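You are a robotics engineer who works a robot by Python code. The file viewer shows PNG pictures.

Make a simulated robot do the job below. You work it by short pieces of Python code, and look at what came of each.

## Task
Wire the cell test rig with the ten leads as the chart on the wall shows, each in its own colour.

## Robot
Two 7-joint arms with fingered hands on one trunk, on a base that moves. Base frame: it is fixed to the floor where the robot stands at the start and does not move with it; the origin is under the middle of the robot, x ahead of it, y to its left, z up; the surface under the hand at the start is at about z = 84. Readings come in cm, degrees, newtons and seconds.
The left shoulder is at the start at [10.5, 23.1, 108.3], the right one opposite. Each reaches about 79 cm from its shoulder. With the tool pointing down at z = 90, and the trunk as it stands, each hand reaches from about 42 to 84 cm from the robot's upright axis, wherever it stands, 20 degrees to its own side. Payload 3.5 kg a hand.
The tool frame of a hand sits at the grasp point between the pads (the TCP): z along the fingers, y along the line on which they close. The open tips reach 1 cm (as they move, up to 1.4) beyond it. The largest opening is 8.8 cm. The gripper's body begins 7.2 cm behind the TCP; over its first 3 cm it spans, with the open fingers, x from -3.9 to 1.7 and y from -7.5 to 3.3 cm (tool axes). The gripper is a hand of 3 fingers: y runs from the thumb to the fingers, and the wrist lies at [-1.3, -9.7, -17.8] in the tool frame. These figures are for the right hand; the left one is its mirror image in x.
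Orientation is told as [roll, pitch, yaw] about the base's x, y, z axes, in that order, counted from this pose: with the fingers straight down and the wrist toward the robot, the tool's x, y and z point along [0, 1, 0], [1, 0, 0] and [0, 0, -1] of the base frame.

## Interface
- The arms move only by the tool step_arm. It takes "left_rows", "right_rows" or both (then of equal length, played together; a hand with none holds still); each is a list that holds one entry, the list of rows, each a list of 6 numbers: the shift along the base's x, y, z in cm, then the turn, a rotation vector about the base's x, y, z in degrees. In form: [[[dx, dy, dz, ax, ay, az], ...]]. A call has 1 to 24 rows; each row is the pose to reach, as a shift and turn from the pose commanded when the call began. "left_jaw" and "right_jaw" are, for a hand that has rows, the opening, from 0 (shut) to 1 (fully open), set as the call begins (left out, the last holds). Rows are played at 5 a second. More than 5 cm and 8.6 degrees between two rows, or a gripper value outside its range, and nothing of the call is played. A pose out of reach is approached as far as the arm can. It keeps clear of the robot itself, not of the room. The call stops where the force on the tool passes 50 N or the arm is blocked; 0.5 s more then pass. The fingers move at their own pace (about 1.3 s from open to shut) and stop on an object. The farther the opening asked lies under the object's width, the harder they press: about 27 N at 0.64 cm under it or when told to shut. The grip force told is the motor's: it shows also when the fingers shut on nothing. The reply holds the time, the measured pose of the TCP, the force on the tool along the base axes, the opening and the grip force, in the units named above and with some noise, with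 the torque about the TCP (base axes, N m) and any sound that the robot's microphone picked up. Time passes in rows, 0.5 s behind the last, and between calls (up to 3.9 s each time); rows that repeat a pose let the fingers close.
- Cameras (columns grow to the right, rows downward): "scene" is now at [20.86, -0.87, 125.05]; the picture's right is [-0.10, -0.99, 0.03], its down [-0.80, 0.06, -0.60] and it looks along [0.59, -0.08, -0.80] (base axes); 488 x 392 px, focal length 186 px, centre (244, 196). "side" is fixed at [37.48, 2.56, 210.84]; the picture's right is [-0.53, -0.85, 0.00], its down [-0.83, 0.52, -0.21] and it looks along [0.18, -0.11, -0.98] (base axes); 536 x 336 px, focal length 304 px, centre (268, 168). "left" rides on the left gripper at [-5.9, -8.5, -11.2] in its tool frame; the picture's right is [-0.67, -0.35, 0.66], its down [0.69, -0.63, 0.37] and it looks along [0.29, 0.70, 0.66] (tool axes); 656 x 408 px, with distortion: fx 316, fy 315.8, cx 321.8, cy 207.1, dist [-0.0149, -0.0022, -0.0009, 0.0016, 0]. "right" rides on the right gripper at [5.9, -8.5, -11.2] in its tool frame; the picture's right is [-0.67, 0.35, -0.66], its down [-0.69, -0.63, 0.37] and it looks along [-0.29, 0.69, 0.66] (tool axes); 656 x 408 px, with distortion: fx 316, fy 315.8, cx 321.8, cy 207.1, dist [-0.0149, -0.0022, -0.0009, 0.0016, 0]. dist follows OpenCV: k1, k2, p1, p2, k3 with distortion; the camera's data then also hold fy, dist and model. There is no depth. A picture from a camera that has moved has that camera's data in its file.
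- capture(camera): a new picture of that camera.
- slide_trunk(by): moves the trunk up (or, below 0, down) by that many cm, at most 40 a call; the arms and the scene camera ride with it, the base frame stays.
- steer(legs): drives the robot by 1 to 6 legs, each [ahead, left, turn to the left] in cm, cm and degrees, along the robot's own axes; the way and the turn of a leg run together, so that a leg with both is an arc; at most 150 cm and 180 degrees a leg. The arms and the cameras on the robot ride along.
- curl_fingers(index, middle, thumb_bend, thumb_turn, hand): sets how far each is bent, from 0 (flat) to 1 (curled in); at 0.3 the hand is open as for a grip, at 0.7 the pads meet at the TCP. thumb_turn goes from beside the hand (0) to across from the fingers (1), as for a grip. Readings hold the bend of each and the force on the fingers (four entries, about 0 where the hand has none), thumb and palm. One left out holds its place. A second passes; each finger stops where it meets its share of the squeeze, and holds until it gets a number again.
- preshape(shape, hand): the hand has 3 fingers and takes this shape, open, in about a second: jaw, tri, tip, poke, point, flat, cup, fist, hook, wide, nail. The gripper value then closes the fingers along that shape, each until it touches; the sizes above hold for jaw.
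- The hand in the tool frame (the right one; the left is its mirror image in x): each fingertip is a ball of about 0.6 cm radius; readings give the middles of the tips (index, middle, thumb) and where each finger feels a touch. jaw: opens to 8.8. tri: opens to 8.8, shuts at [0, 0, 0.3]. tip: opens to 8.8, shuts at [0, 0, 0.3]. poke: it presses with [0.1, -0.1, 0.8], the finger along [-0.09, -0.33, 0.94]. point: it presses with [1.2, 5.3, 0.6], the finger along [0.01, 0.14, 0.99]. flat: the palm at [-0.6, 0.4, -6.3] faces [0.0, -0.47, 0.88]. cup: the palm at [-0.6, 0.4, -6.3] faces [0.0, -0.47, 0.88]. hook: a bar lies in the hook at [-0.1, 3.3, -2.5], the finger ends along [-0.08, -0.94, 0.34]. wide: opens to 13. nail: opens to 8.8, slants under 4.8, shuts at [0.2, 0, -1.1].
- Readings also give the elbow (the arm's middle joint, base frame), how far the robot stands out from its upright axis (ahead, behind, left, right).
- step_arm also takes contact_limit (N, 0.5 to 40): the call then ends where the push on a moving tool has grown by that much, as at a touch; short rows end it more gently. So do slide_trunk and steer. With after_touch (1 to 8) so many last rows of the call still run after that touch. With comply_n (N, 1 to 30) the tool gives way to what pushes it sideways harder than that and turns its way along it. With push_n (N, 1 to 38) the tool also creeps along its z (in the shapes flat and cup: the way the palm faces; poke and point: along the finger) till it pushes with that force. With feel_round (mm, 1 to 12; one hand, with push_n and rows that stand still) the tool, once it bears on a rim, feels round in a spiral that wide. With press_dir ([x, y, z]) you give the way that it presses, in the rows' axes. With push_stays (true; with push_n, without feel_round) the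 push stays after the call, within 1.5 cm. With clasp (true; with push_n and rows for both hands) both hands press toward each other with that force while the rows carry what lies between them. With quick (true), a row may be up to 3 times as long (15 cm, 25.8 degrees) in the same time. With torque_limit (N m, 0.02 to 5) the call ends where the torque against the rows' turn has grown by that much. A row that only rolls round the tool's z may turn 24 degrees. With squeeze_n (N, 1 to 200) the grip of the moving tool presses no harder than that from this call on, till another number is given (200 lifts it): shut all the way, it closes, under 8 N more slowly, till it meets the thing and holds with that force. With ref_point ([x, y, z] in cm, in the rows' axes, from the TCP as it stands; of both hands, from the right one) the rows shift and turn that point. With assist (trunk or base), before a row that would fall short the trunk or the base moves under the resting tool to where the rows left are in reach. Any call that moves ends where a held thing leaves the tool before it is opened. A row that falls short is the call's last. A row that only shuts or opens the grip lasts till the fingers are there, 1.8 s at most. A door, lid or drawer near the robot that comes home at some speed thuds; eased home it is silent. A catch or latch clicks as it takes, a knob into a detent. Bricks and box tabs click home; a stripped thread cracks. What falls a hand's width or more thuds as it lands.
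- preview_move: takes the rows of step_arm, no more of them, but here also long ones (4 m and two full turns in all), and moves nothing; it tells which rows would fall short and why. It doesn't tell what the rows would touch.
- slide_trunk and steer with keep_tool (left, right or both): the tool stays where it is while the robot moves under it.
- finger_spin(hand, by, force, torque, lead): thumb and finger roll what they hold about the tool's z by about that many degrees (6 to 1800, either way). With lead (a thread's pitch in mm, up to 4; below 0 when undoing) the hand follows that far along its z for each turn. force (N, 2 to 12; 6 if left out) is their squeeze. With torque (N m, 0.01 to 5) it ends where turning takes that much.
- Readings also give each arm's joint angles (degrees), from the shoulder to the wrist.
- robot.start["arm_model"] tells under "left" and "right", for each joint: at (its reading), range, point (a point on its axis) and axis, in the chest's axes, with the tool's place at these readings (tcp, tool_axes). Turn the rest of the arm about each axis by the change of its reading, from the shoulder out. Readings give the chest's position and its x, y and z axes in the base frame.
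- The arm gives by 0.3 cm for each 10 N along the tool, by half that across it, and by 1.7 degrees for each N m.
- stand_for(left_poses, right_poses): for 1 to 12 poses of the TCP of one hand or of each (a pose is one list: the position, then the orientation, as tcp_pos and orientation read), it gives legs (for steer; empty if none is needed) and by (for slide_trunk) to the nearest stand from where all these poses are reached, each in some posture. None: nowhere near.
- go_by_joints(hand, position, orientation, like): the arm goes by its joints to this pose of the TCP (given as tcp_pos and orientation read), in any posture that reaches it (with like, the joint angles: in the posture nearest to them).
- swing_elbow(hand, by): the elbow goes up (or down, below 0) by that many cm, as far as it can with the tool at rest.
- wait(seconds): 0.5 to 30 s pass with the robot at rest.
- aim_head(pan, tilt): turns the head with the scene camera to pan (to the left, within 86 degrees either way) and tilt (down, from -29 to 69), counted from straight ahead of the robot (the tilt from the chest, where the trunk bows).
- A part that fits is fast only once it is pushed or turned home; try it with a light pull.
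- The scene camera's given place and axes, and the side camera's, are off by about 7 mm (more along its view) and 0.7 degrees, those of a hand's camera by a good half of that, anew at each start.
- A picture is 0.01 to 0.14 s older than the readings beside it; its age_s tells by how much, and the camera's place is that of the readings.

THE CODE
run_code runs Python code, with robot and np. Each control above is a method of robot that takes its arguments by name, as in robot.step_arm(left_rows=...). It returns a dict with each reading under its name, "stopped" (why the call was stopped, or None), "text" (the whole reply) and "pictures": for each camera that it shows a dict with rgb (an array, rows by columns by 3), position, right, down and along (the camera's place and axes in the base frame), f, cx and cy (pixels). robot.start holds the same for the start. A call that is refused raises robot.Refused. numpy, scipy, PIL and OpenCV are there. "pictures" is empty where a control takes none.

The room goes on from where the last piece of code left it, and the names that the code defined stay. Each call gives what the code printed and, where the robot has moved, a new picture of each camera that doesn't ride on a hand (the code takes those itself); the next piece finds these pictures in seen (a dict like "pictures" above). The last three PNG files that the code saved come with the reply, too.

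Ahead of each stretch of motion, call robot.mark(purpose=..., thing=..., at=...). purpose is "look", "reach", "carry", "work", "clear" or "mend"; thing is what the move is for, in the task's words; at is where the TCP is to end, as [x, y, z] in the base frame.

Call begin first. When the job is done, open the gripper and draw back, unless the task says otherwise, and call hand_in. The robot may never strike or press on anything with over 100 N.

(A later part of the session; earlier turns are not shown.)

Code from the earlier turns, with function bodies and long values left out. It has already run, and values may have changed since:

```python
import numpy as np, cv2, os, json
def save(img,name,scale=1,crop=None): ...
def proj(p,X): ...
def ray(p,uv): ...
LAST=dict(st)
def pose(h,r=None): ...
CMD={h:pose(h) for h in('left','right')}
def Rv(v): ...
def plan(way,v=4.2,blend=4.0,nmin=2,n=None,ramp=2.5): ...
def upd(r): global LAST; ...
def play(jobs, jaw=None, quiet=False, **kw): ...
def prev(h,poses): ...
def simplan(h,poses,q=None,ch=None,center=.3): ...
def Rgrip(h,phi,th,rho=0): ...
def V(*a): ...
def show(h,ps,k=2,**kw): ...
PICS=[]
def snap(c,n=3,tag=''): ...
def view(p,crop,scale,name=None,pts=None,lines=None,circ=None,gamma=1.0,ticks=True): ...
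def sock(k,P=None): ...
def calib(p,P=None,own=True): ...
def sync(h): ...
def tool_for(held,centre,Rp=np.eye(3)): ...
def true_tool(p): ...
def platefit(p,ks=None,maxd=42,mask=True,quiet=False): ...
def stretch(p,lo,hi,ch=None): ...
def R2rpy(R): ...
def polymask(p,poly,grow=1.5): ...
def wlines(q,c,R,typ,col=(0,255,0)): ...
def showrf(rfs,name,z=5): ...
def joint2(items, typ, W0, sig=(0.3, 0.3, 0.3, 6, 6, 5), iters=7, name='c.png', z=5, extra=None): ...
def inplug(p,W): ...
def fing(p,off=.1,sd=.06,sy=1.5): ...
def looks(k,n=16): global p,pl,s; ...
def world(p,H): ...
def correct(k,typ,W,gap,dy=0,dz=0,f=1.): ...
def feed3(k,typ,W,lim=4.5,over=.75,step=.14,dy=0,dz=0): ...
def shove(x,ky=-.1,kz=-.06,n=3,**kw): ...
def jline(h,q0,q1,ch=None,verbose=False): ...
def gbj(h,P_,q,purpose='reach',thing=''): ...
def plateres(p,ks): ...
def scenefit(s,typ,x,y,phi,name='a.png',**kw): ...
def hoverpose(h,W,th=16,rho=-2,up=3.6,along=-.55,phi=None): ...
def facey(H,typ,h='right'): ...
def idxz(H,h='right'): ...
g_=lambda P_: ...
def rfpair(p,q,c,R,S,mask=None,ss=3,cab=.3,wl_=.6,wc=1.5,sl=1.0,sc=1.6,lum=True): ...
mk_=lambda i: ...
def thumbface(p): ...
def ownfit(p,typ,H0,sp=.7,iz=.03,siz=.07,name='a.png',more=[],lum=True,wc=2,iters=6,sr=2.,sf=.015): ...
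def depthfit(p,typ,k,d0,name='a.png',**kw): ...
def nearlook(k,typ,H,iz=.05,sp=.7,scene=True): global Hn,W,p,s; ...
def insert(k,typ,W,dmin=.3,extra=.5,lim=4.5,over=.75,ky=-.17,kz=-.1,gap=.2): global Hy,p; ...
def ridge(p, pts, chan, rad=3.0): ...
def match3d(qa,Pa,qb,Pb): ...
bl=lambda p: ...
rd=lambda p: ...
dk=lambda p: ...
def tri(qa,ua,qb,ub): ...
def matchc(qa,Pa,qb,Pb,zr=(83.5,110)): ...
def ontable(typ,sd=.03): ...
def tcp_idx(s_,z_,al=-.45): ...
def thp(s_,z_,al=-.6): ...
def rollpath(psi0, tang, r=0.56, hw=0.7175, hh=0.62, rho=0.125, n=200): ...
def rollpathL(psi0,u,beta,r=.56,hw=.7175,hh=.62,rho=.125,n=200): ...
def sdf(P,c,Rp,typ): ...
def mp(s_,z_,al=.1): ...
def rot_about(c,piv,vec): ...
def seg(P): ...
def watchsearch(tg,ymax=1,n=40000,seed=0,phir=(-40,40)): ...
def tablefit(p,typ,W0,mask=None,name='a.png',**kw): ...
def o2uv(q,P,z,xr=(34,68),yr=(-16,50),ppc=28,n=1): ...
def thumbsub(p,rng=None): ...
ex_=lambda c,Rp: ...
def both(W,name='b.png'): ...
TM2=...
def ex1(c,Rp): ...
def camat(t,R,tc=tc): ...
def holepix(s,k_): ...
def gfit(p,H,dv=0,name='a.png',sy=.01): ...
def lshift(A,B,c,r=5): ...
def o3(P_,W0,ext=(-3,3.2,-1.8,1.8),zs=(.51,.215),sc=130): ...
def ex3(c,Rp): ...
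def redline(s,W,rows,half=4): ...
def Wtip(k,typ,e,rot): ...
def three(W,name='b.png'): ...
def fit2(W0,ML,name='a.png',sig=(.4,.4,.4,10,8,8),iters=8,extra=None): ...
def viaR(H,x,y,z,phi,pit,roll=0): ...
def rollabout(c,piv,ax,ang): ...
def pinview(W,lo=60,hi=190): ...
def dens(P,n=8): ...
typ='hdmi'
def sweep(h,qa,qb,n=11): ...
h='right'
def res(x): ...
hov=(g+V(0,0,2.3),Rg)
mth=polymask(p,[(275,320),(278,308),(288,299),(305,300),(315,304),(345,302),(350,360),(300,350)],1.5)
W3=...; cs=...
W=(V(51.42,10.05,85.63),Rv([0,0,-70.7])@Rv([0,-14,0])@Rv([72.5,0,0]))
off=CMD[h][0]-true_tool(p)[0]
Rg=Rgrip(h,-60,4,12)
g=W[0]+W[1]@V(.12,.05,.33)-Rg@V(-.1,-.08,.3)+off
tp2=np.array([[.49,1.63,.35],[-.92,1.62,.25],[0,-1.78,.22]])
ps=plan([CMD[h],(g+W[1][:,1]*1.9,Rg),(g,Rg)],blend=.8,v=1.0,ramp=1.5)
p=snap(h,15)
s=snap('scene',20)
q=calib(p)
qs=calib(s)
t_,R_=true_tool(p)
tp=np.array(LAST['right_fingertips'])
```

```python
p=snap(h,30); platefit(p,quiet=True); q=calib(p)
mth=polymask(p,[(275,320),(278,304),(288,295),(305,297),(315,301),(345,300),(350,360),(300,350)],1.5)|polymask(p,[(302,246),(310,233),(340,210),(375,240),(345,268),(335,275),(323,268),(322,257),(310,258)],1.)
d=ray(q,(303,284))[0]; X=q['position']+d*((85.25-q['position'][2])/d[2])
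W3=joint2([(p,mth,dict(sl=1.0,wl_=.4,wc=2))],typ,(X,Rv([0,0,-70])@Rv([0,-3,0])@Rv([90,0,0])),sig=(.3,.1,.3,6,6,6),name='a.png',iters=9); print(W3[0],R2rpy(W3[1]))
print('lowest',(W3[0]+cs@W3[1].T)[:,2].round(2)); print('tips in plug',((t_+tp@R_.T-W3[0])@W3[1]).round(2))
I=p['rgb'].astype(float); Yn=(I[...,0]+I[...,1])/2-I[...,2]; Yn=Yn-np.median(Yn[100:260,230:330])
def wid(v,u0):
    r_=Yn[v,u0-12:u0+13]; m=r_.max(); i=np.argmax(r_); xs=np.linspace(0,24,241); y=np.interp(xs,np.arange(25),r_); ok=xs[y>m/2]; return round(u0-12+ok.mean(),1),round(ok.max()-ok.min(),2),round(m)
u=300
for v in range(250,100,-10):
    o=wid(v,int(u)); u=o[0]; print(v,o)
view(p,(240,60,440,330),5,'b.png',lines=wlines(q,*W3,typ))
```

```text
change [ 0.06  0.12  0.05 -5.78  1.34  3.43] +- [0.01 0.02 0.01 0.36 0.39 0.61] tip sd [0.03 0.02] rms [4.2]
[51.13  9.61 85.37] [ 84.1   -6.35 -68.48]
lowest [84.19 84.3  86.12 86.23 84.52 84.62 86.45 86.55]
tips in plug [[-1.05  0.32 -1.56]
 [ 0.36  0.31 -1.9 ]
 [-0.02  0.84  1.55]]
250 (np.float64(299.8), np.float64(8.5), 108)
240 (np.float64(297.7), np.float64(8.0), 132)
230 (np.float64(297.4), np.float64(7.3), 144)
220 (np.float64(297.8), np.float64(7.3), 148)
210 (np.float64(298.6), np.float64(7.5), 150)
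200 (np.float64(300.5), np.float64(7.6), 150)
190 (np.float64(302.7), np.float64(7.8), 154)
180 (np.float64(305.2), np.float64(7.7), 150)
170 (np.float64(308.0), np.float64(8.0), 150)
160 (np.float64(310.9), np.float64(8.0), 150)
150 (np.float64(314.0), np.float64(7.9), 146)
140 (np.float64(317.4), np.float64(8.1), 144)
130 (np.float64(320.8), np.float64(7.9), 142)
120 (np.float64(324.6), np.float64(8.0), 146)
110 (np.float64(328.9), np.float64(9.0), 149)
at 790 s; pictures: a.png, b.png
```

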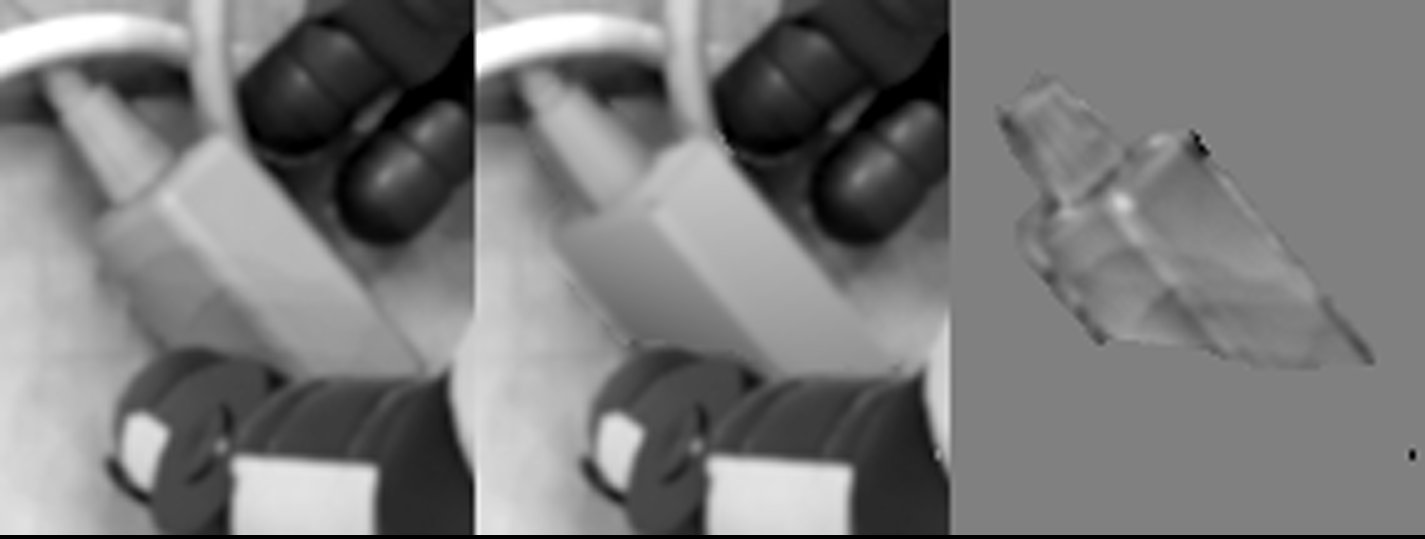

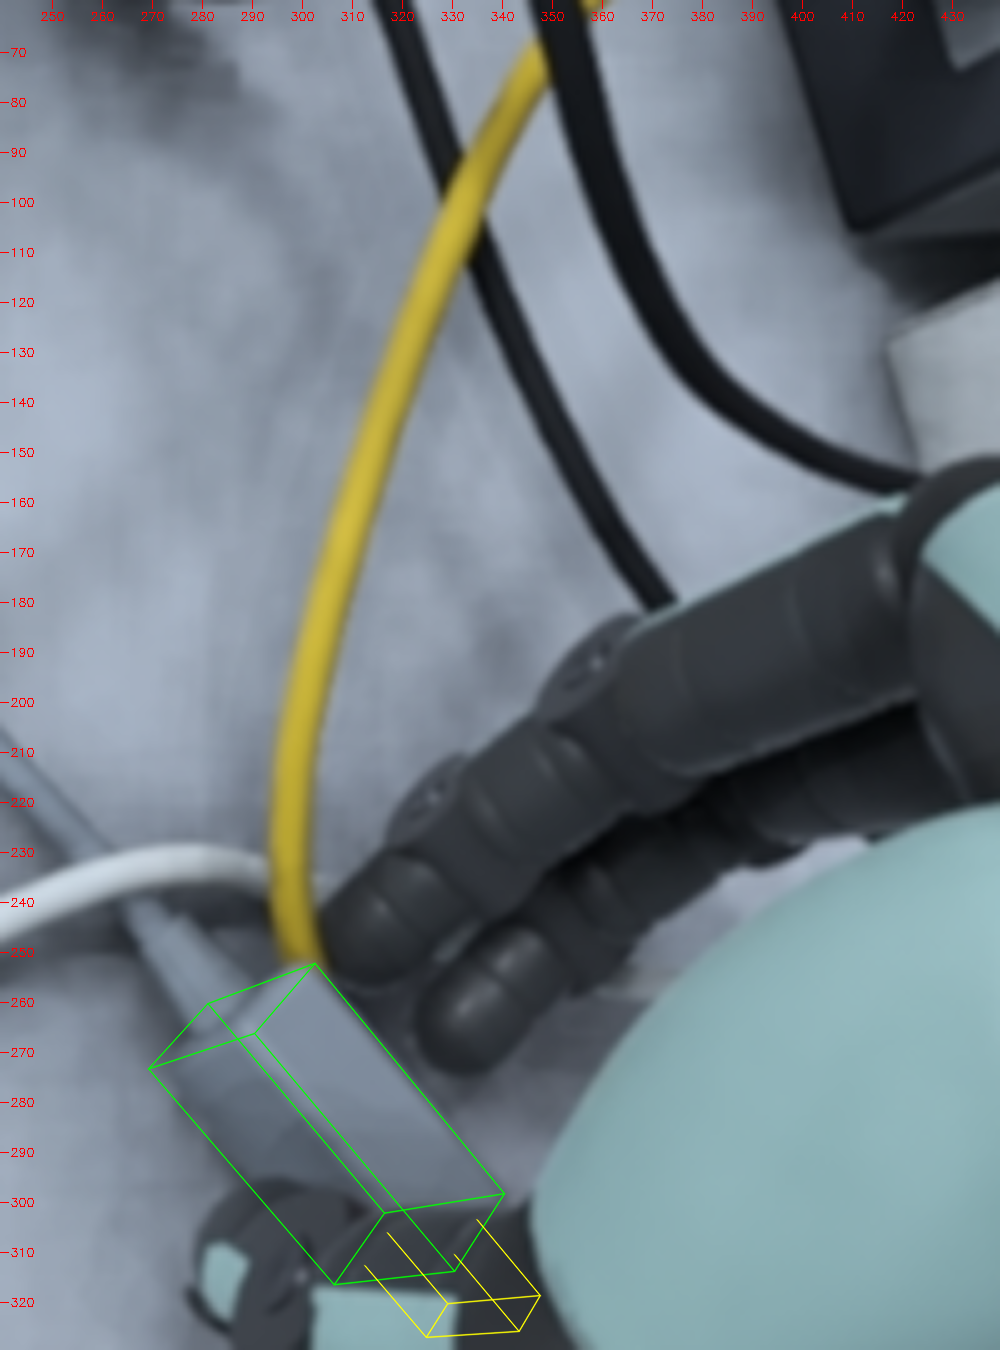

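```python
W=W3
off=CMD[h][0]-true_tool(p)[0]
for phi,th,rho in [(-60,0,4),(-56,0,4),(-58,-4,4)]:
    Rg=Rgrip(h,phi,th,rho)
    g=W[0]+W[1]@V(.5,.33,0)-Rg@V(-.1,-.08,.3)+off
    tc_=np.array([[.5,1.1,.35],[-.92,1.1,.3],[0,-1.15,.25]])
    print('tips in plug',(((g-off)+tc_@Rg.T-W[0])@W[1]).round(2).tolist(),((g-off)+tc_@Rg.T).round(2).tolist())
    ps=plan([CMD[h],(g,Rg)],v=1.2,ramp=1.5); print(simplan(h,ps)[-1]); prev(h,ps)
```

```text
tips in plug [[-0.28, 0.39, -1.07], [1.12, 0.31, -1.29], [0.57, 0.34, 1.07]] [[52.04, 10.3, 85.62], [52.76, 9.07, 85.67], [50.36, 8.75, 85.88]]
(array([  41.3 ,   57.97,  -12.13,  116.65, -148.69,  100.92,  162.27]), np.float64(6.260734553693228e-10), array([ 24.42, -12.39,  92.72]))
every row is in reach
right fingertips at the last pose, as now bent (base frame): [[52.6, 10.6, 85.5], [53.3, 9.3, 85.5], [49.9, 8.5, 85.9]]
tips in plug [[-0.35, 0.4, -1.01], [1.03, 0.32, -1.33], [0.65, 0.33, 1.07]] [[51.96, 10.35, 85.62], [52.76, 9.17, 85.67], [50.39, 8.68, 85.88]]
(array([  41.72,   59.39,  -12.99,  115.57, -144.26,   98.3 ,  159.35]), np.float64(5.781367667343234e-10), array([ 24.39, -12.77,  93.36]))
every row is in reach
right fingertips at the last pose, as now bent (base frame): [[52.5, 10.6, 85.5], [53.3, 9.5, 85.5], [50.0, 8.4, 85.9]]
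tips in plug [[-0.31, 0.44, -1.04], [1.07, 0.26, -1.32], [0.61, 0.34, 1.07]] [[52.01, 10.33, 85.66], [52.76, 9.12, 85.61], [50.37, 8.71, 85.89]]
(array([  40.93,   57.98,  -10.84,  113.95, -142.96,   99.3 ,  160.09]), np.float64(4.952263956495182e-10), array([ 24.28, -12.47,  92.69]))
every row is in reach
right fingertips at the last pose, as now bent (base frame): [[52.6, 10.6, 85.6], [53.3, 9.4, 85.5], [50.0, 8.4, 85.9]]
at 790 s; pictures: scene, side
```

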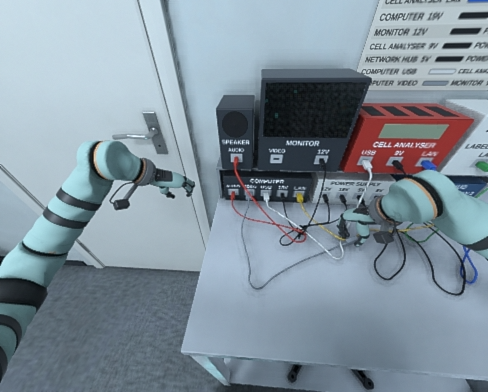

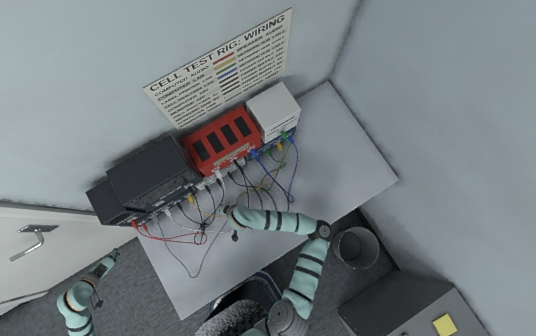

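```python
Rg=Rgrip(h,-58,0,4)
g=W[0]+W[1]@V(.45,.3,0.05)-Rg@V(-.1,-.08,.3)+off
c=CMD[h]
ps=[(c[0]+V(.1,-.15,.6),Rgrip(h,-60,3,10)),(g*.7+c[0]*.3+V(0,0,.75),Rgrip(h,-59,1,6.5)),(g+V(0,0,.4),Rg),(g,Rg)]
r=play({h:ps})
p=snap(h,20); s=snap('scene',20)
platefit(p,quiet=True); platefit(s,maxd=90,mask=False,quiet=True); q=calib(p); qs=calib(s); t_,R_=true_tool(p); tp=np.array(LAST['right_fingertips'])
print('tips in plug',((t_+tp@R_.T-W[0])@W[1]).round(2))
save(np.hstack([view(stretch(p,10,200),(225,185,375,335),6,lines=wlines(q,*W,typ)),view(stretch(s,30,170),(326,218,371,263),20,lines=wlines(qs,*W,typ))]),'b.png')
```

```text
right tcp [51.48, 9.26, 85.93] [0.0, 4.1, 31.6] F [-0.3, -0.5, -0.4] M [-0.01, -0.04, 0.01] w 2.25 g 0.0 ff [0.1, 0.0, 0.0, 0.0, 0.0, 0.0]
   q [45.8, 70.6, -23.2, 117.7, -134.6, 85.4, 172.5] elbow [23.83, -15.27, 98.44] tips [[0.53, 1.59, 0.32], [-0.92, 1.7, 0.29], [0.01, -1.68, 0.09]]
   stopped: None | clock: 791.8 | right joints allow a turn about the tool's z of: [10.0, -360.0]
tips in plug [[-0.41  0.37 -1.52]
 [ 0.99  0.28 -1.9 ]
 [ 0.72  0.39  1.6 ]]
at 792 s; pictures: scene, side, b.png
```

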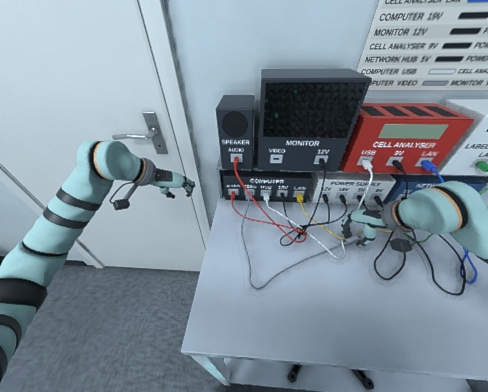

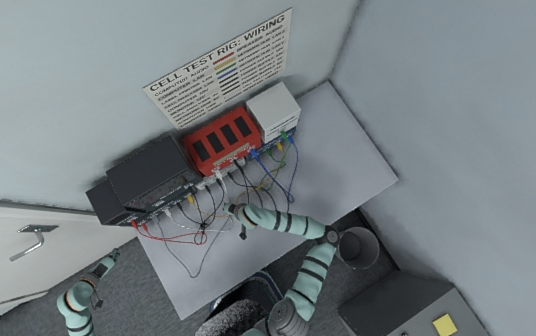

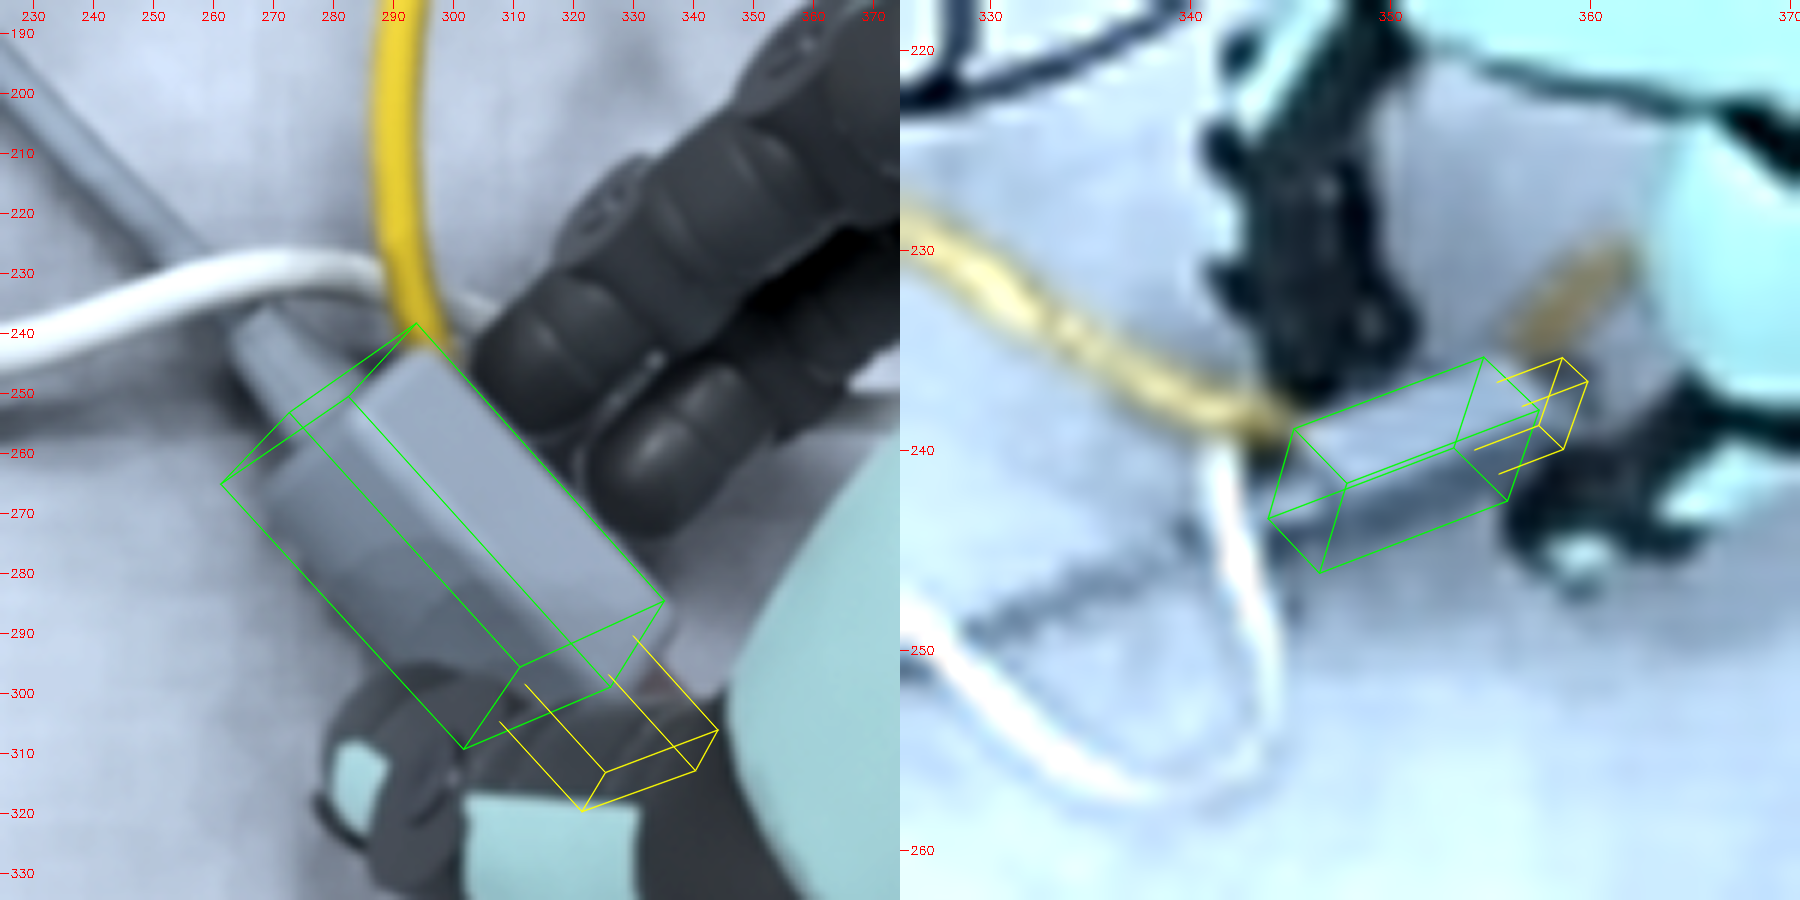

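```python
c=CMD[h]; r=play({h:[c]*3},jaw={h:0},squeeze_n=14)
p=snap(h,20); s=snap('scene',25)
platefit(p,quiet=True); platefit(s,maxd=90,mask=False,quiet=True); q=calib(p); qs=calib(s); t_,R_=true_tool(p); tp=np.array(LAST['right_fingertips'])
print('tips',(t_+tp@R_.T).round(2), LAST.get('right_touch'))
save(np.hstack([view(stretch(p,10,200),(225,185,375,335),6),view(stretch(s,30,170),(326,218,371,263),20)]),'b.png')
```

```text
right tcp [51.49, 9.27, 85.94] [0.0, 4.1, 31.6] F [1.4, -0.6, 2.1] M [0.01, -0.06, -0.04] w 0.37 g 14.8 ff [8.4, 5.3, 0.0, 0.0, 13.8, 0.0]
   q [45.9, 70.6, -23.2, 117.7, -134.6, 85.4, 172.6] elbow [23.78, -14.97, 98.46] tips [[0.67, 0.4, 0.27], [-0.8, 0.31, 0.38], [-0.01, -1.55, 0.33]]
   stopped: None | clock: 793.5 | right joints allow a turn about the tool's z of: [10.0, -360.0]
tips [[51.35 10.08 85.68]
 [52.04  8.78 85.57]
 [50.05  8.48 85.75]] [[0.74, 0.09, 0.32], [-0.73, 0.06, 0.43], [0.01, -1.08, 0.28]]
at 794 s; pictures: scene, side, b.png
```

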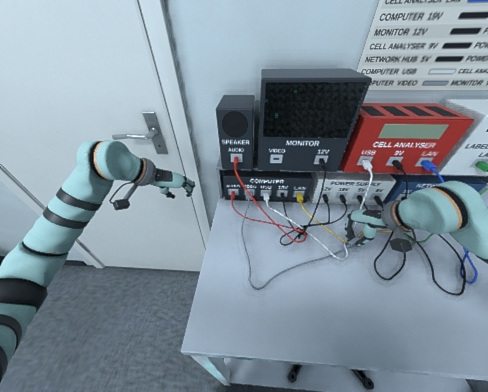

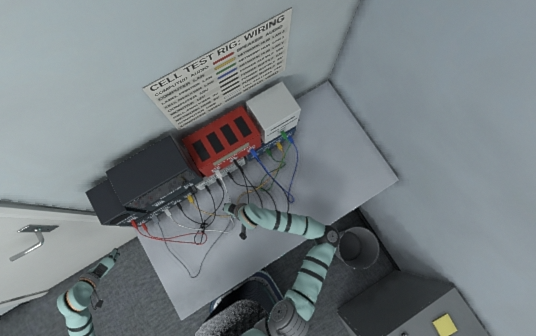

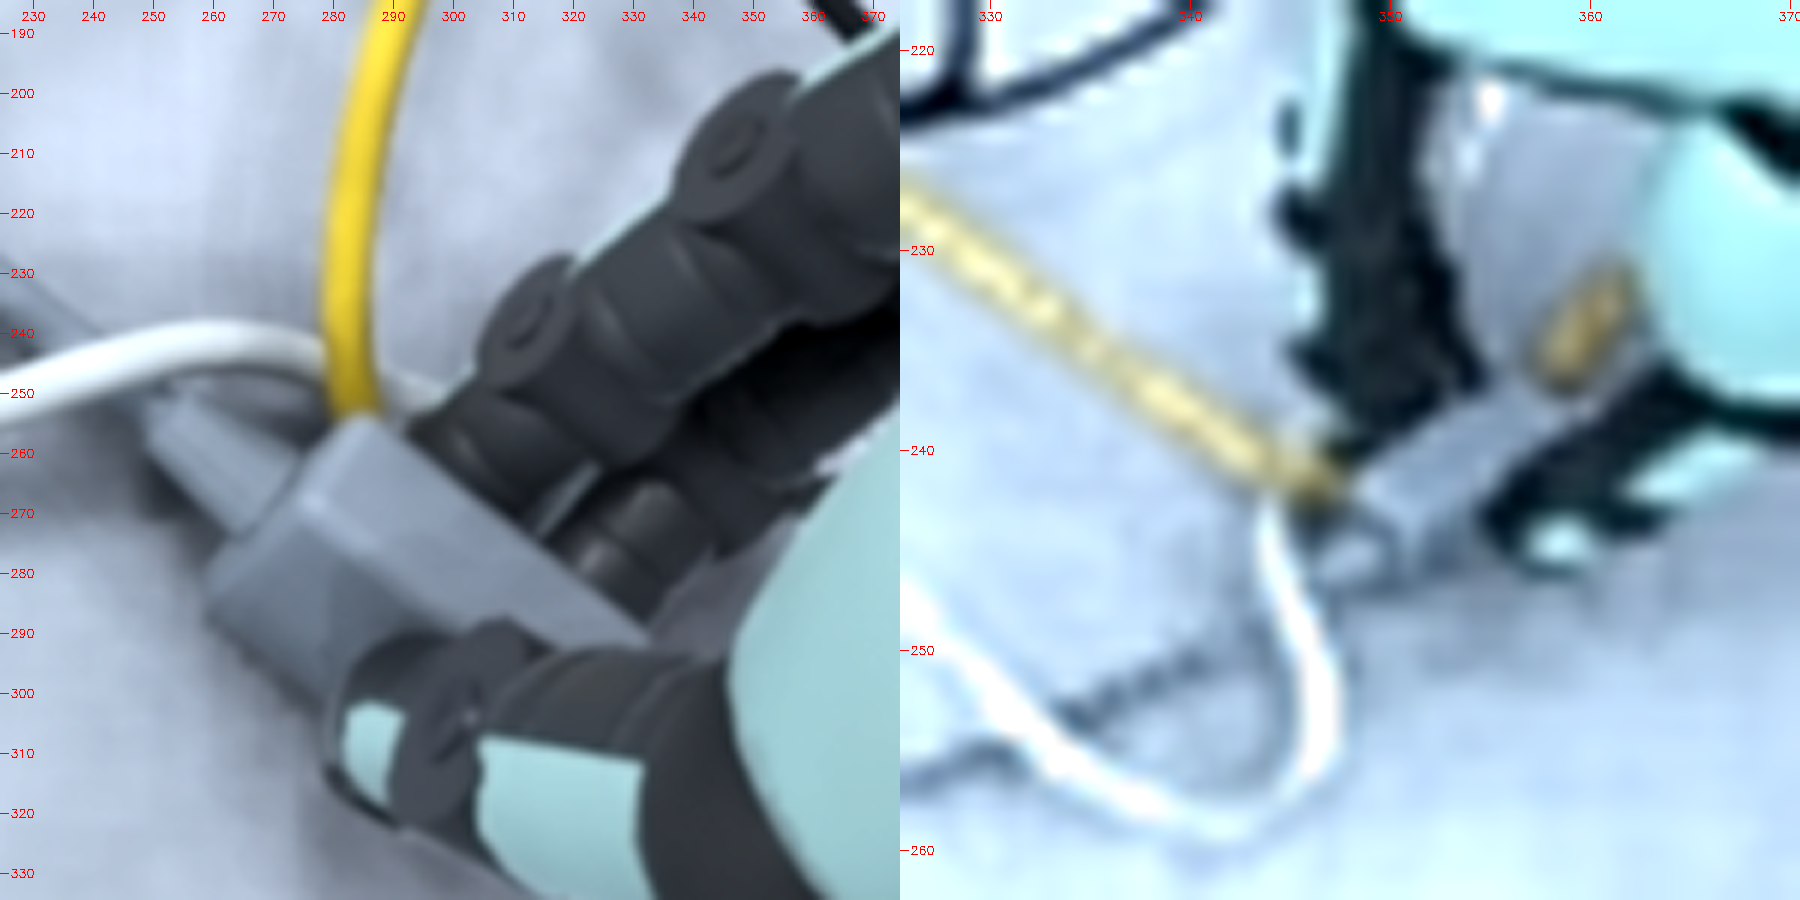

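```python
mth=polymask(p,[(277,315),(281,298),(290,289),(308,287),(315,292),(345,293),(350,360),(300,350)],1.5)
R_p=np.array([-R_[:,0],-R_[:,2]*1,-R_[:,1]]).T; R_p[:,1]=np.cross(R_p[:,2],R_p[:,0]); W0=(t_+R_@V(.25,-.56,.6),Rv(R_[:,1]*0)@R_p); print(R2rpy(W0[1]))
W=joint2([(p,mth,dict(sl=1.0,wl_=.4,wc=2))],typ,W0,sig=(.3,.3,.05,4,3,8),name='a.png',iters=9); print(W[0],R2rpy(W[1]))
Hb=inplug(p,W); print('tips in plug',((tp-Hb[0])@Hb[1]).round(2))
def pw(x,y,z,phi,pit,roll): return tool_for(Hb,V(x,y,z),Rv([0,0,phi])@Rv([0,pit,0])@Rv([roll,0,0]))
e=R2rpy(W[1]); sync(h)
w1=pw(W[0][0]-3.0,W[0][1]-.8,W[0][2]+.7,e[2]+2,e[1],e[0]-8)
lay=pw(39.3,9.0,86.0,-45,-3,36)
ps=plan([CMD[h],w1,pw(43,8.2,86.5,-48,-3,55),lay],v=2.6,blend=2)
show(h,ps,2); prev(h,ps)
t2,R2=lay; print('low points',[(t2+R2@V(*x))[2].round(1) for x in((-.8,.9,.4),(.7,1.,.3),(-2,3.3,-3),(1.7,3.3,-3),(-2.4,3.8,-7))],(t2+tp@R2.T)[:,2].round(2))
```

```text
[ 85.94   0.03 -58.33]
change [ 0.06  0.04  0.04 -0.89 -2.   10.02] +- [0.01 0.01 0.01 0.43 0.26 0.37] tip sd [0.02 0.02] rms [4.0]
[50.74  9.14 85.46] [ 85.16 -10.11 -59.55]
tips in plug [[-0.45, 0.39, -0.97], [0.98, 0.02, -0.94], [0.27, 0.18, 0.95]]
tips in plug [[-0.45  0.39 -0.97]
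 [ 0.98  0.02 -0.94]
 [ 0.27  0.18  0.95]]
[51.1  9.2 86. ] [  42.   61.  -14.  117. -144.   99.  163.] 0.0 el [ 24. -13.  94.] wr [ 45.   4. 105.]
[48.3  8.6 86.6] [  45.   65.  -17.  118. -142.  106.  162.] 0.0 el [ 25. -14.  96.] wr [ 44.   4. 106.]
[46.4  8.5 86.6] [  53.   70.  -27.  116. -135.  109.  161.] 0.0 el [ 26. -14. 100.] wr [ 46.   5. 107.]
[44.5  8.5 86.6] [  62.   73.  -39.  114. -127.  111.  159.] 0.0 el [ 27. -14. 103.] wr [ 47.   6. 107.]
[42.6  8.8 86.4] [  72.   74.  -53.  113. -123.  114.  160.] 0.0 el [ 29. -13. 105.] wr [ 48.   9. 106.]
[40.8  9.2 86. ] [  82.   72.  -67.  112. -121.  117.  161.] 0.0 el [ 31. -12. 107.] wr [ 48.  11. 105.]
[40.   9.4 85.8] [  86.   71.  -73.  111. -119.  117.  162.] 0.0 el [ 32. -11. 108.] wr [ 48.  12. 104.]
13 rows; max step 1.71 4.94 4.94
every row is in reach
right fingertips at the last pose, as now bent (base frame): [[39.5, 9.9, 85.4], [40.3, 8.7, 85.3], [39.0, 8.6, 86.8]]
low points [np.float64(84.8), np.float64(84.9), np.float64(84.8), np.float64(85.1), np.float64(86.8)] [85.42 85.31 86.88]
at 794 s; pictures: scene, side, a.png
```

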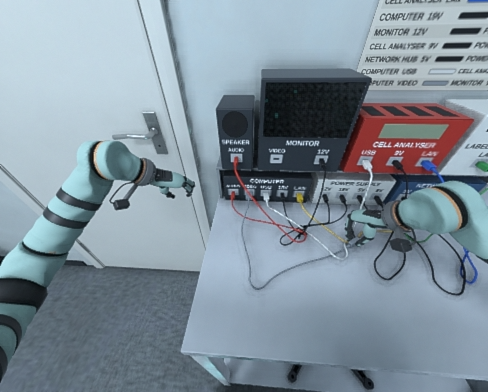

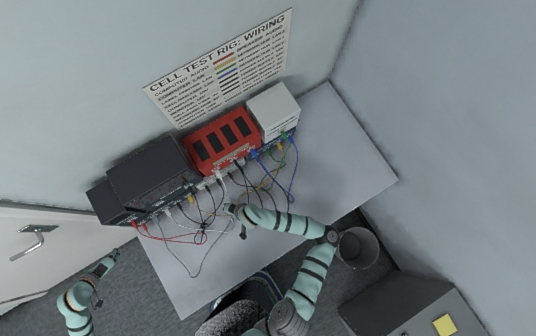

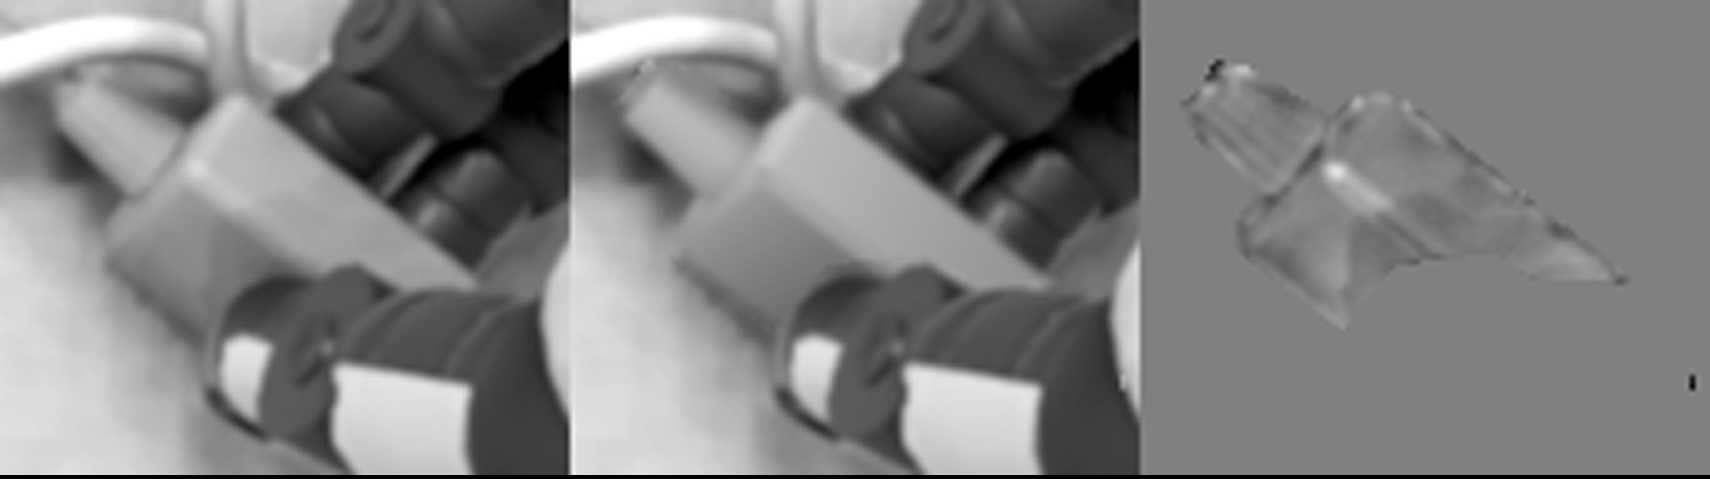

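```python
robot.mark(purpose='carry',thing='grey plug out of the crossing to the free table',at=[round(float(x),1) for x in lay[0]])
r=play({h:ps[:5]})
p=snap(h,8); s=snap('scene',12)
save(np.hstack([view(p,(170,120,420,340),4),view(s,(300,200,410,310),8)]),'b.png')
```

```text
right tcp [46.29, 8.62, 86.76] [2.6, 21.4, 36.2] F [0.0, -0.6, 0.4] M [0.0, 0.03, 0.0] w 0.23 g 14.6 ff [8.6, 5.8, 0.0, 0.1, 14.5, 0.0]
   q [55.8, 74.2, -32.0, 117.6, -128.8, 102.4, 165.3] elbow [25.71, -14.96, 101.74] tips [[0.68, 0.38, 0.31], [-0.76, 0.38, 0.42], [-0.01, -1.55, 0.33]]
   stopped: None | clock: 795.0 | right joints allow a turn about the tool's z of: [20.0, -350.0]
at 795 s; pictures: scene, side, b.png
```

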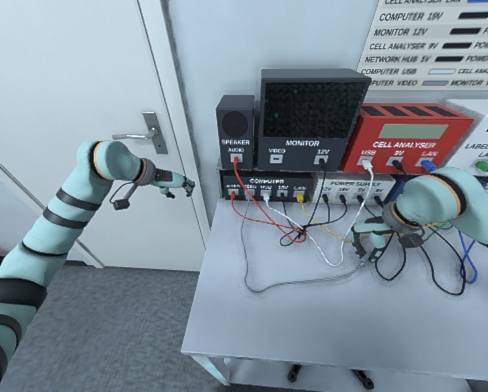

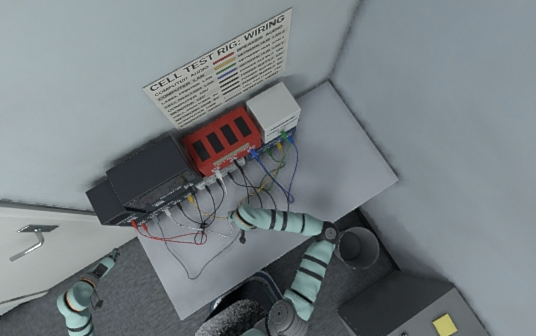

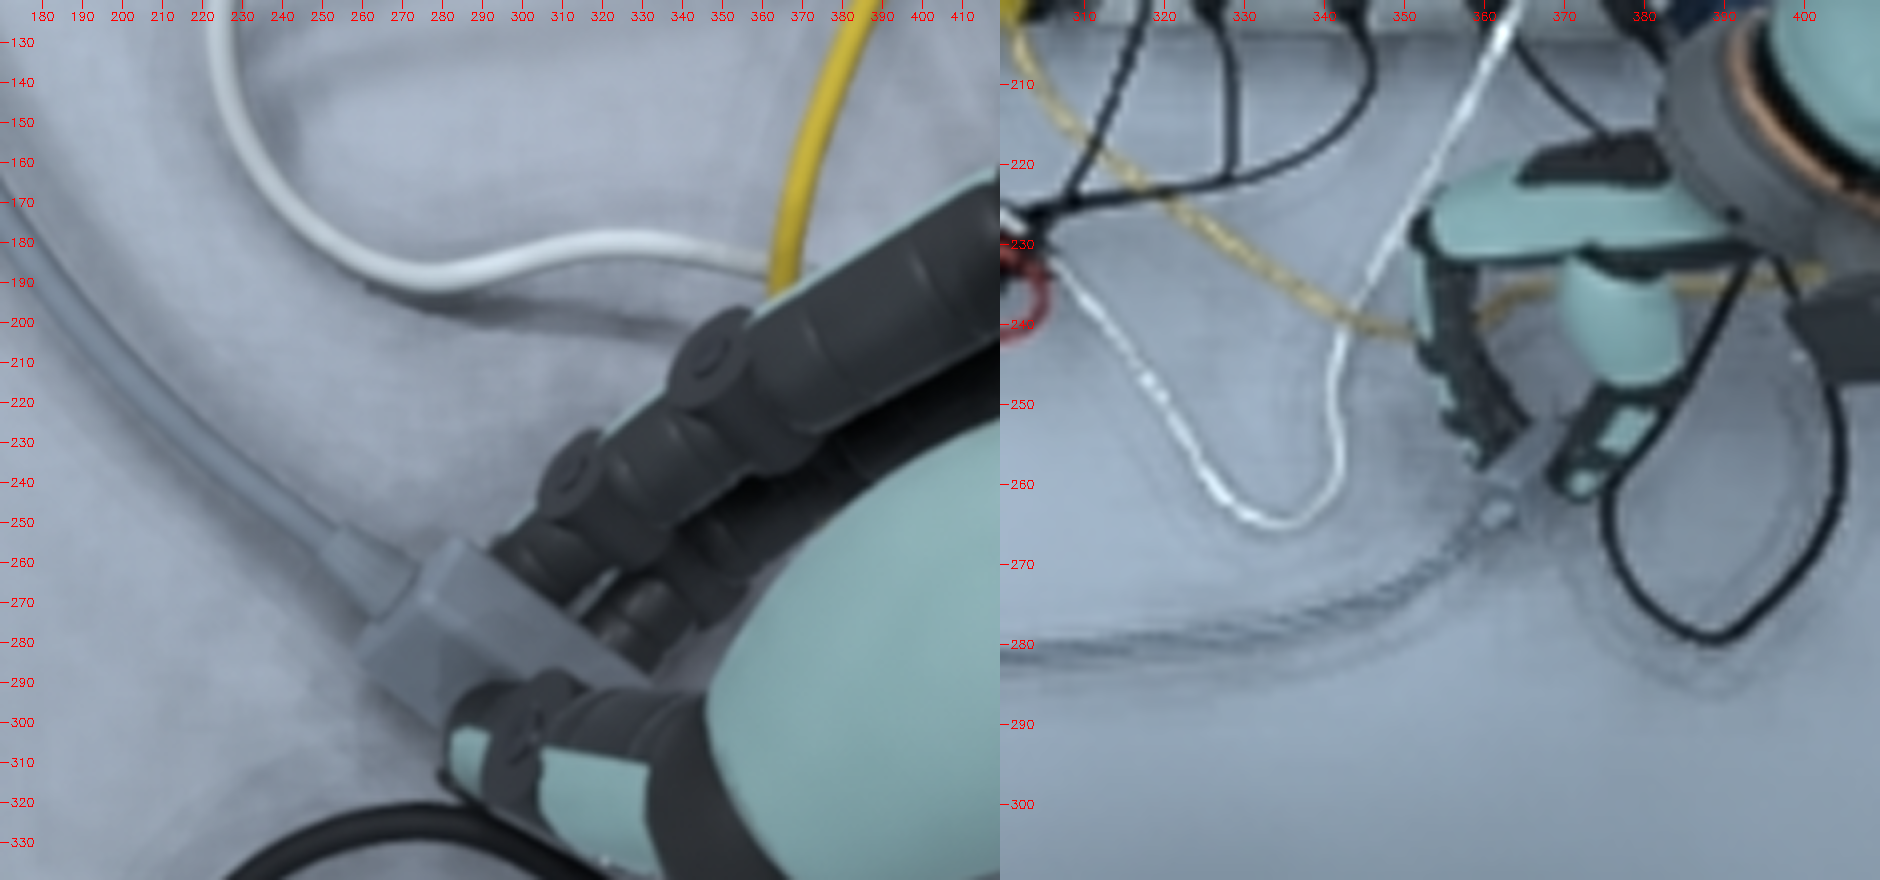

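```python
lay=pw(38.8,11.5,85.9,-48,-3,34)
ps=plan([CMD[h],pw(42,9.8,86.5,-50,-3,50),lay],v=2.8,blend=2)
t2,R2=lay; print('low points',[(t2+R2@V(*x))[2].round(1) for x in((-.8,.9,.4),(.7,1.,.3),(-2,3.3,-3),(1.7,3.3,-3),(-2.4,3.8,-7))],(t2+tp@R2.T)[:,2].round(2))
print(simplan(h,ps)[-1])
robot.mark(purpose='carry',thing='grey plug to the free table',at=[round(float(x),1) for x in lay[0]])
r=play({h:ps})
p=snap(h,8); s=snap('scene',12)
save(np.hstack([view(p,(170,120,420,340),4),view(s,(300,230,410,340),8)]),'b.png')
```

```text
low points [np.float64(84.7), np.float64(84.8), np.float64(84.6), np.float64(84.9), np.float64(86.4)] [85.29 85.19 86.8 ]
(array([  84.93,   66.04,  -70.54,  110.62, -121.57,  121.59,  166.3 ]), np.float64(2.9866365386919636e-10), array([ 33.2 ,  -9.29, 106.69]))
right tcp [39.46, 11.98, 85.87] [7.7, 54.8, 41.2] F [-0.7, 0.0, 0.8] M [0.0, -0.04, 0.03] w 0.23 g 13.9 ff [8.5, 6.1, 0.0, 0.0, 14.3, 0.0]
   q [76.8, 63.9, -59.0, 111.9, -131.9, 132.7, 161.1] elbow [32.57, -9.6, 103.51] tips [[0.66, 0.43, 0.35], [-0.76, 0.38, 0.42], [-0.01, -1.55, 0.33]]
   stopped: None | clock: 797.3 | right joints allow a turn about the tool's z of: [30.0, -120.0]
at 797 s; pictures: scene, side, b.png
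```

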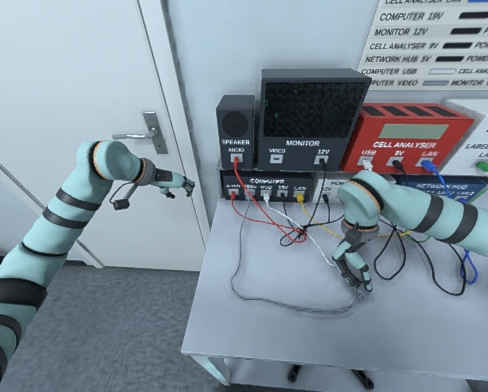

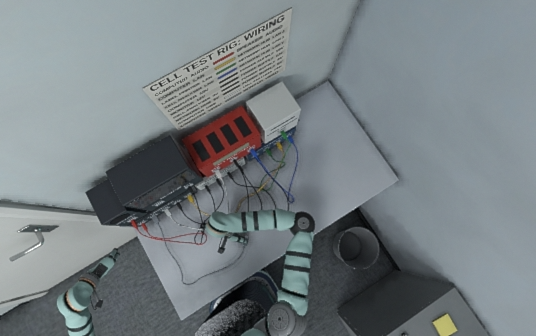

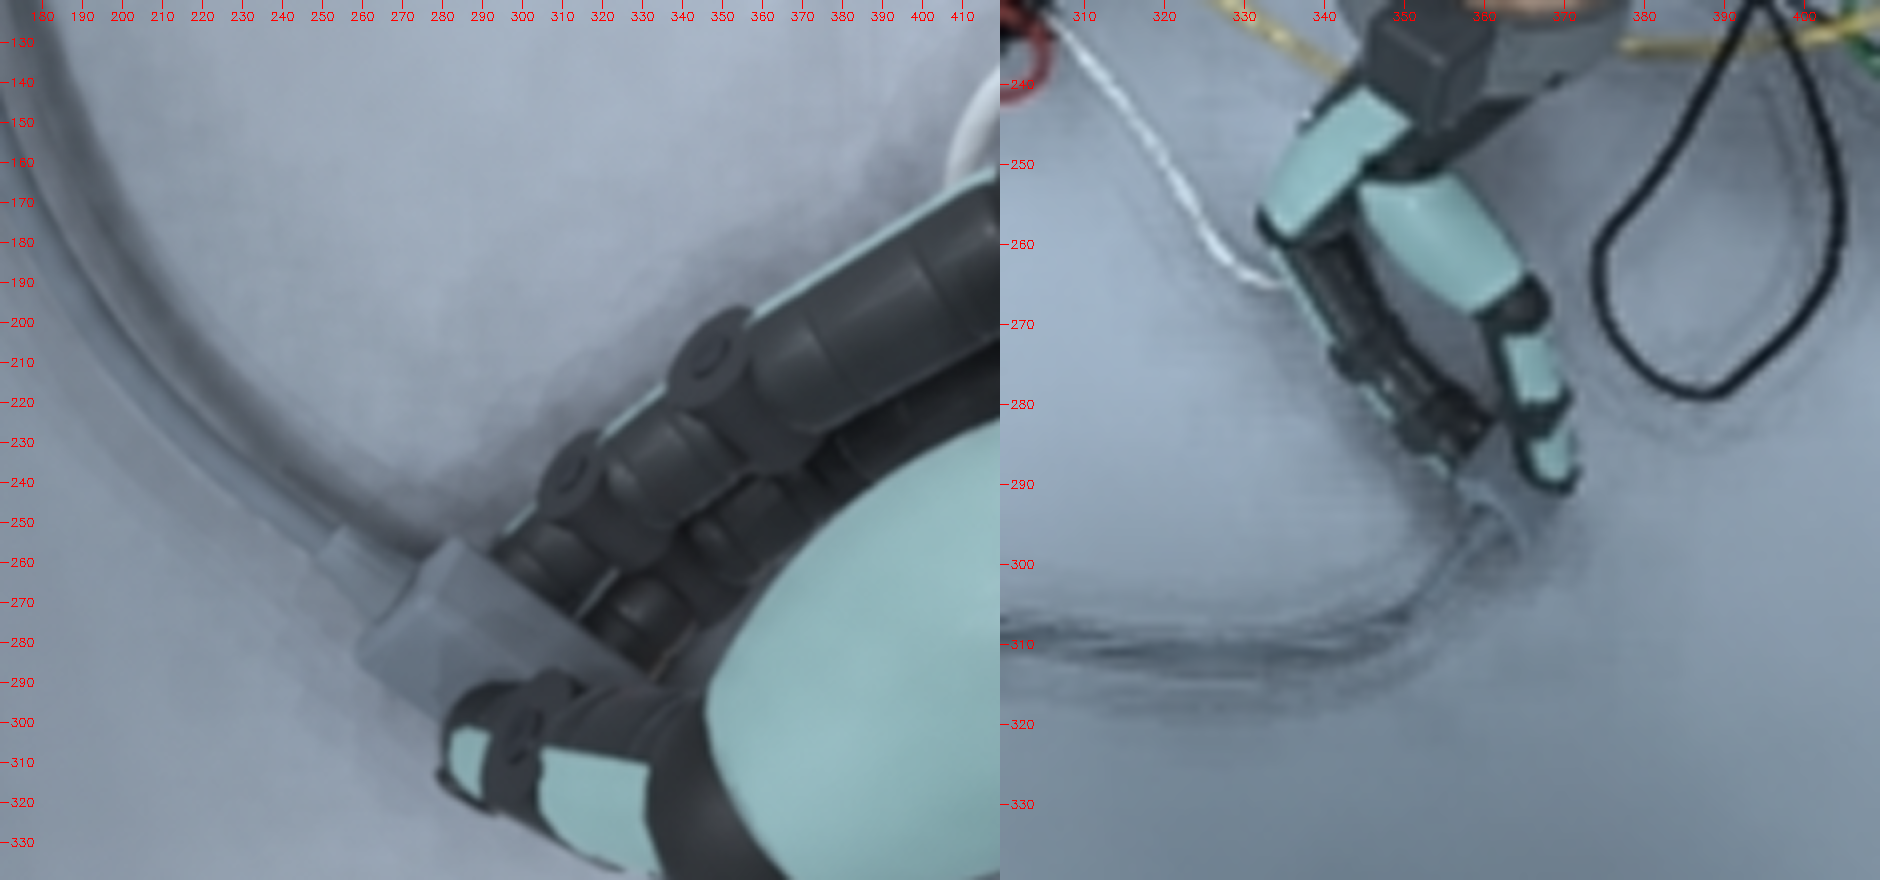

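```python
seenp=set()
for P_ in PICS:
    if P_['tag'].startswith('watch'):
        key=(P_['tag'],P_['cam'])
        if key in seenp: continue
        seenp.add(key); t0,R0_=pose(P_['cam'],P_['state']); kk=P_['tag'].split()[1]
        try: print(P_['id'],key,'tcp-sock',(t0-sock(kk)).round(1),P_['state'][P_['cam']+'_orientation'],'cam-sock',(P_['position']-sock(kk)).round(1),'px',proj(P_,sock(kk)).round())
        except Exception as e: print(key,e)
print([(P_['id'],P_['tag'],P_['cam']) for P_ in PICS if 'cV' in P_['tag']])
print(TM2)
```

```text
154 ('watch anU', 'left') tcp-sock [-5.  13.5 -8.5] [22.8, 3.2, -77.1] cam-sock [-16.3  19.1   0.1] px [[128. 132.]]
('watch idle', 'left') 'y_idle'
187 ('watch h2', 'left') tcp-sock [-6.  38.5  4. ] [22.9, 3.0, -88.8] cam-sock [-15.8  46.4  12.7] px [[232.  87.]]
203 ('watch cL', 'left') tcp-sock [-5.9 22.6  1.8] [21.8, -4.9, -78.8] cam-sock [-17.1  29.7   9.2] px [[275. 111.]]
228 ('watch prL', 'left') tcp-sock [ -5.9  66.1 -10.6] [21.9, -4.8, -78.8] cam-sock [-17.1  73.4  -3.2] px [[184. -48.]]
391 ('watch p12', 'right') tcp-sock [ -9.2 -15.5  19.2] [-40.0, -18.2, 90.0] cam-sock [-21.  -25.   21.1] px [[157. 213.]]
402 ('watch mon12', 'right') tcp-sock [ -9.3 -19.7   6.8] [-40.0, -18.3, 90.0] cam-sock [-21.  -29.2   8.6] px [[275. 185.]]
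419 ('watch cV', 'right') tcp-sock [-22.3 -36.2  14.2] [-12.1, -1.9, 85.0] cam-sock [-31.1 -44.4  23.6] px [[378. 190.]]
436 ('watch cA', 'left') tcp-sock [-6.  14.8  3.4] [23.4, -2.3, -72.0] cam-sock [-18.1  20.1  11.3] px [[303. 141.]]
458 ('watch spk', 'left') tcp-sock [-6.1 16.2 -9. ] [23.4, -2.3, -72.0] cam-sock [-18.2  21.5  -1.3] px [[149.  98.]]
Traceback (most recent call last):
  File "code554", line 6, in <module>
    seenp.add(key); t0,R0_=pose(P_['cam'],P_['state']); kk=P_['tag'].split()[1]
                                                           ~~~~~~~~~~~~~~~~~^^^
IndexError: list index out of range
at 797 s; pictures: none, as the robot has not moved
```

```python
robot.mark(purpose='clear',thing='grey plug laid flat',at=[41.5,13.5,88.5])
print(LAST['right_bend'])
r=upd(robot.curl_fingers(hand='right',thumb_bend=0.5)); print(r['right_fingertips'],r['right_finger forces'])
c=CMD[h]; l_=V(.75,.66,0)
ps=[(c[0]+l_*a+V(0,0,b),c[1]) for a,b in((.5,.05),(1.2,.2),(1.8,.6),(2.1,1.5),(2.2,2.6))]
r=play({h:ps})
p=snap(h,12); s=snap('scene',20)
save(np.hstack([view(p,(130,140,380,360),4),view(s,(300,230,410,340),8)]),'b.png')
```

```text
[0.71, 0.7, 0.63, 1.0]
[[0.66, 0.43, 0.35], [-0.76, 0.38, 0.42], [-0.17, -3.01, 0.26]] [0.0, 0.0, 0.0, 0.0, 0.1, 0.0]
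right tcp [41.04, 13.45, 88.3] [7.7, 54.7, 41.2] F [0.2, 0.6, 0.1] M [-0.01, -0.03, 0.02] w 1.83 g 0.1 ff [0.0, 0.0, 0.1, 0.0, 0.0, 0.1]
   q [82.4, 61.5, -60.2, 107.8, -131.0, 135.8, 159.2] elbow [34.27, -7.69, 105.07] tips [[0.66, 0.43, 0.35], [-0.76, 0.38, 0.42], [-0.12, -2.9, 0.3]]
   stopped: None | clock: 799.8 | right joints allow a turn about the tool's z of: [30.0, -110.0]
at 800 s; pictures: scene, side, b.png
```

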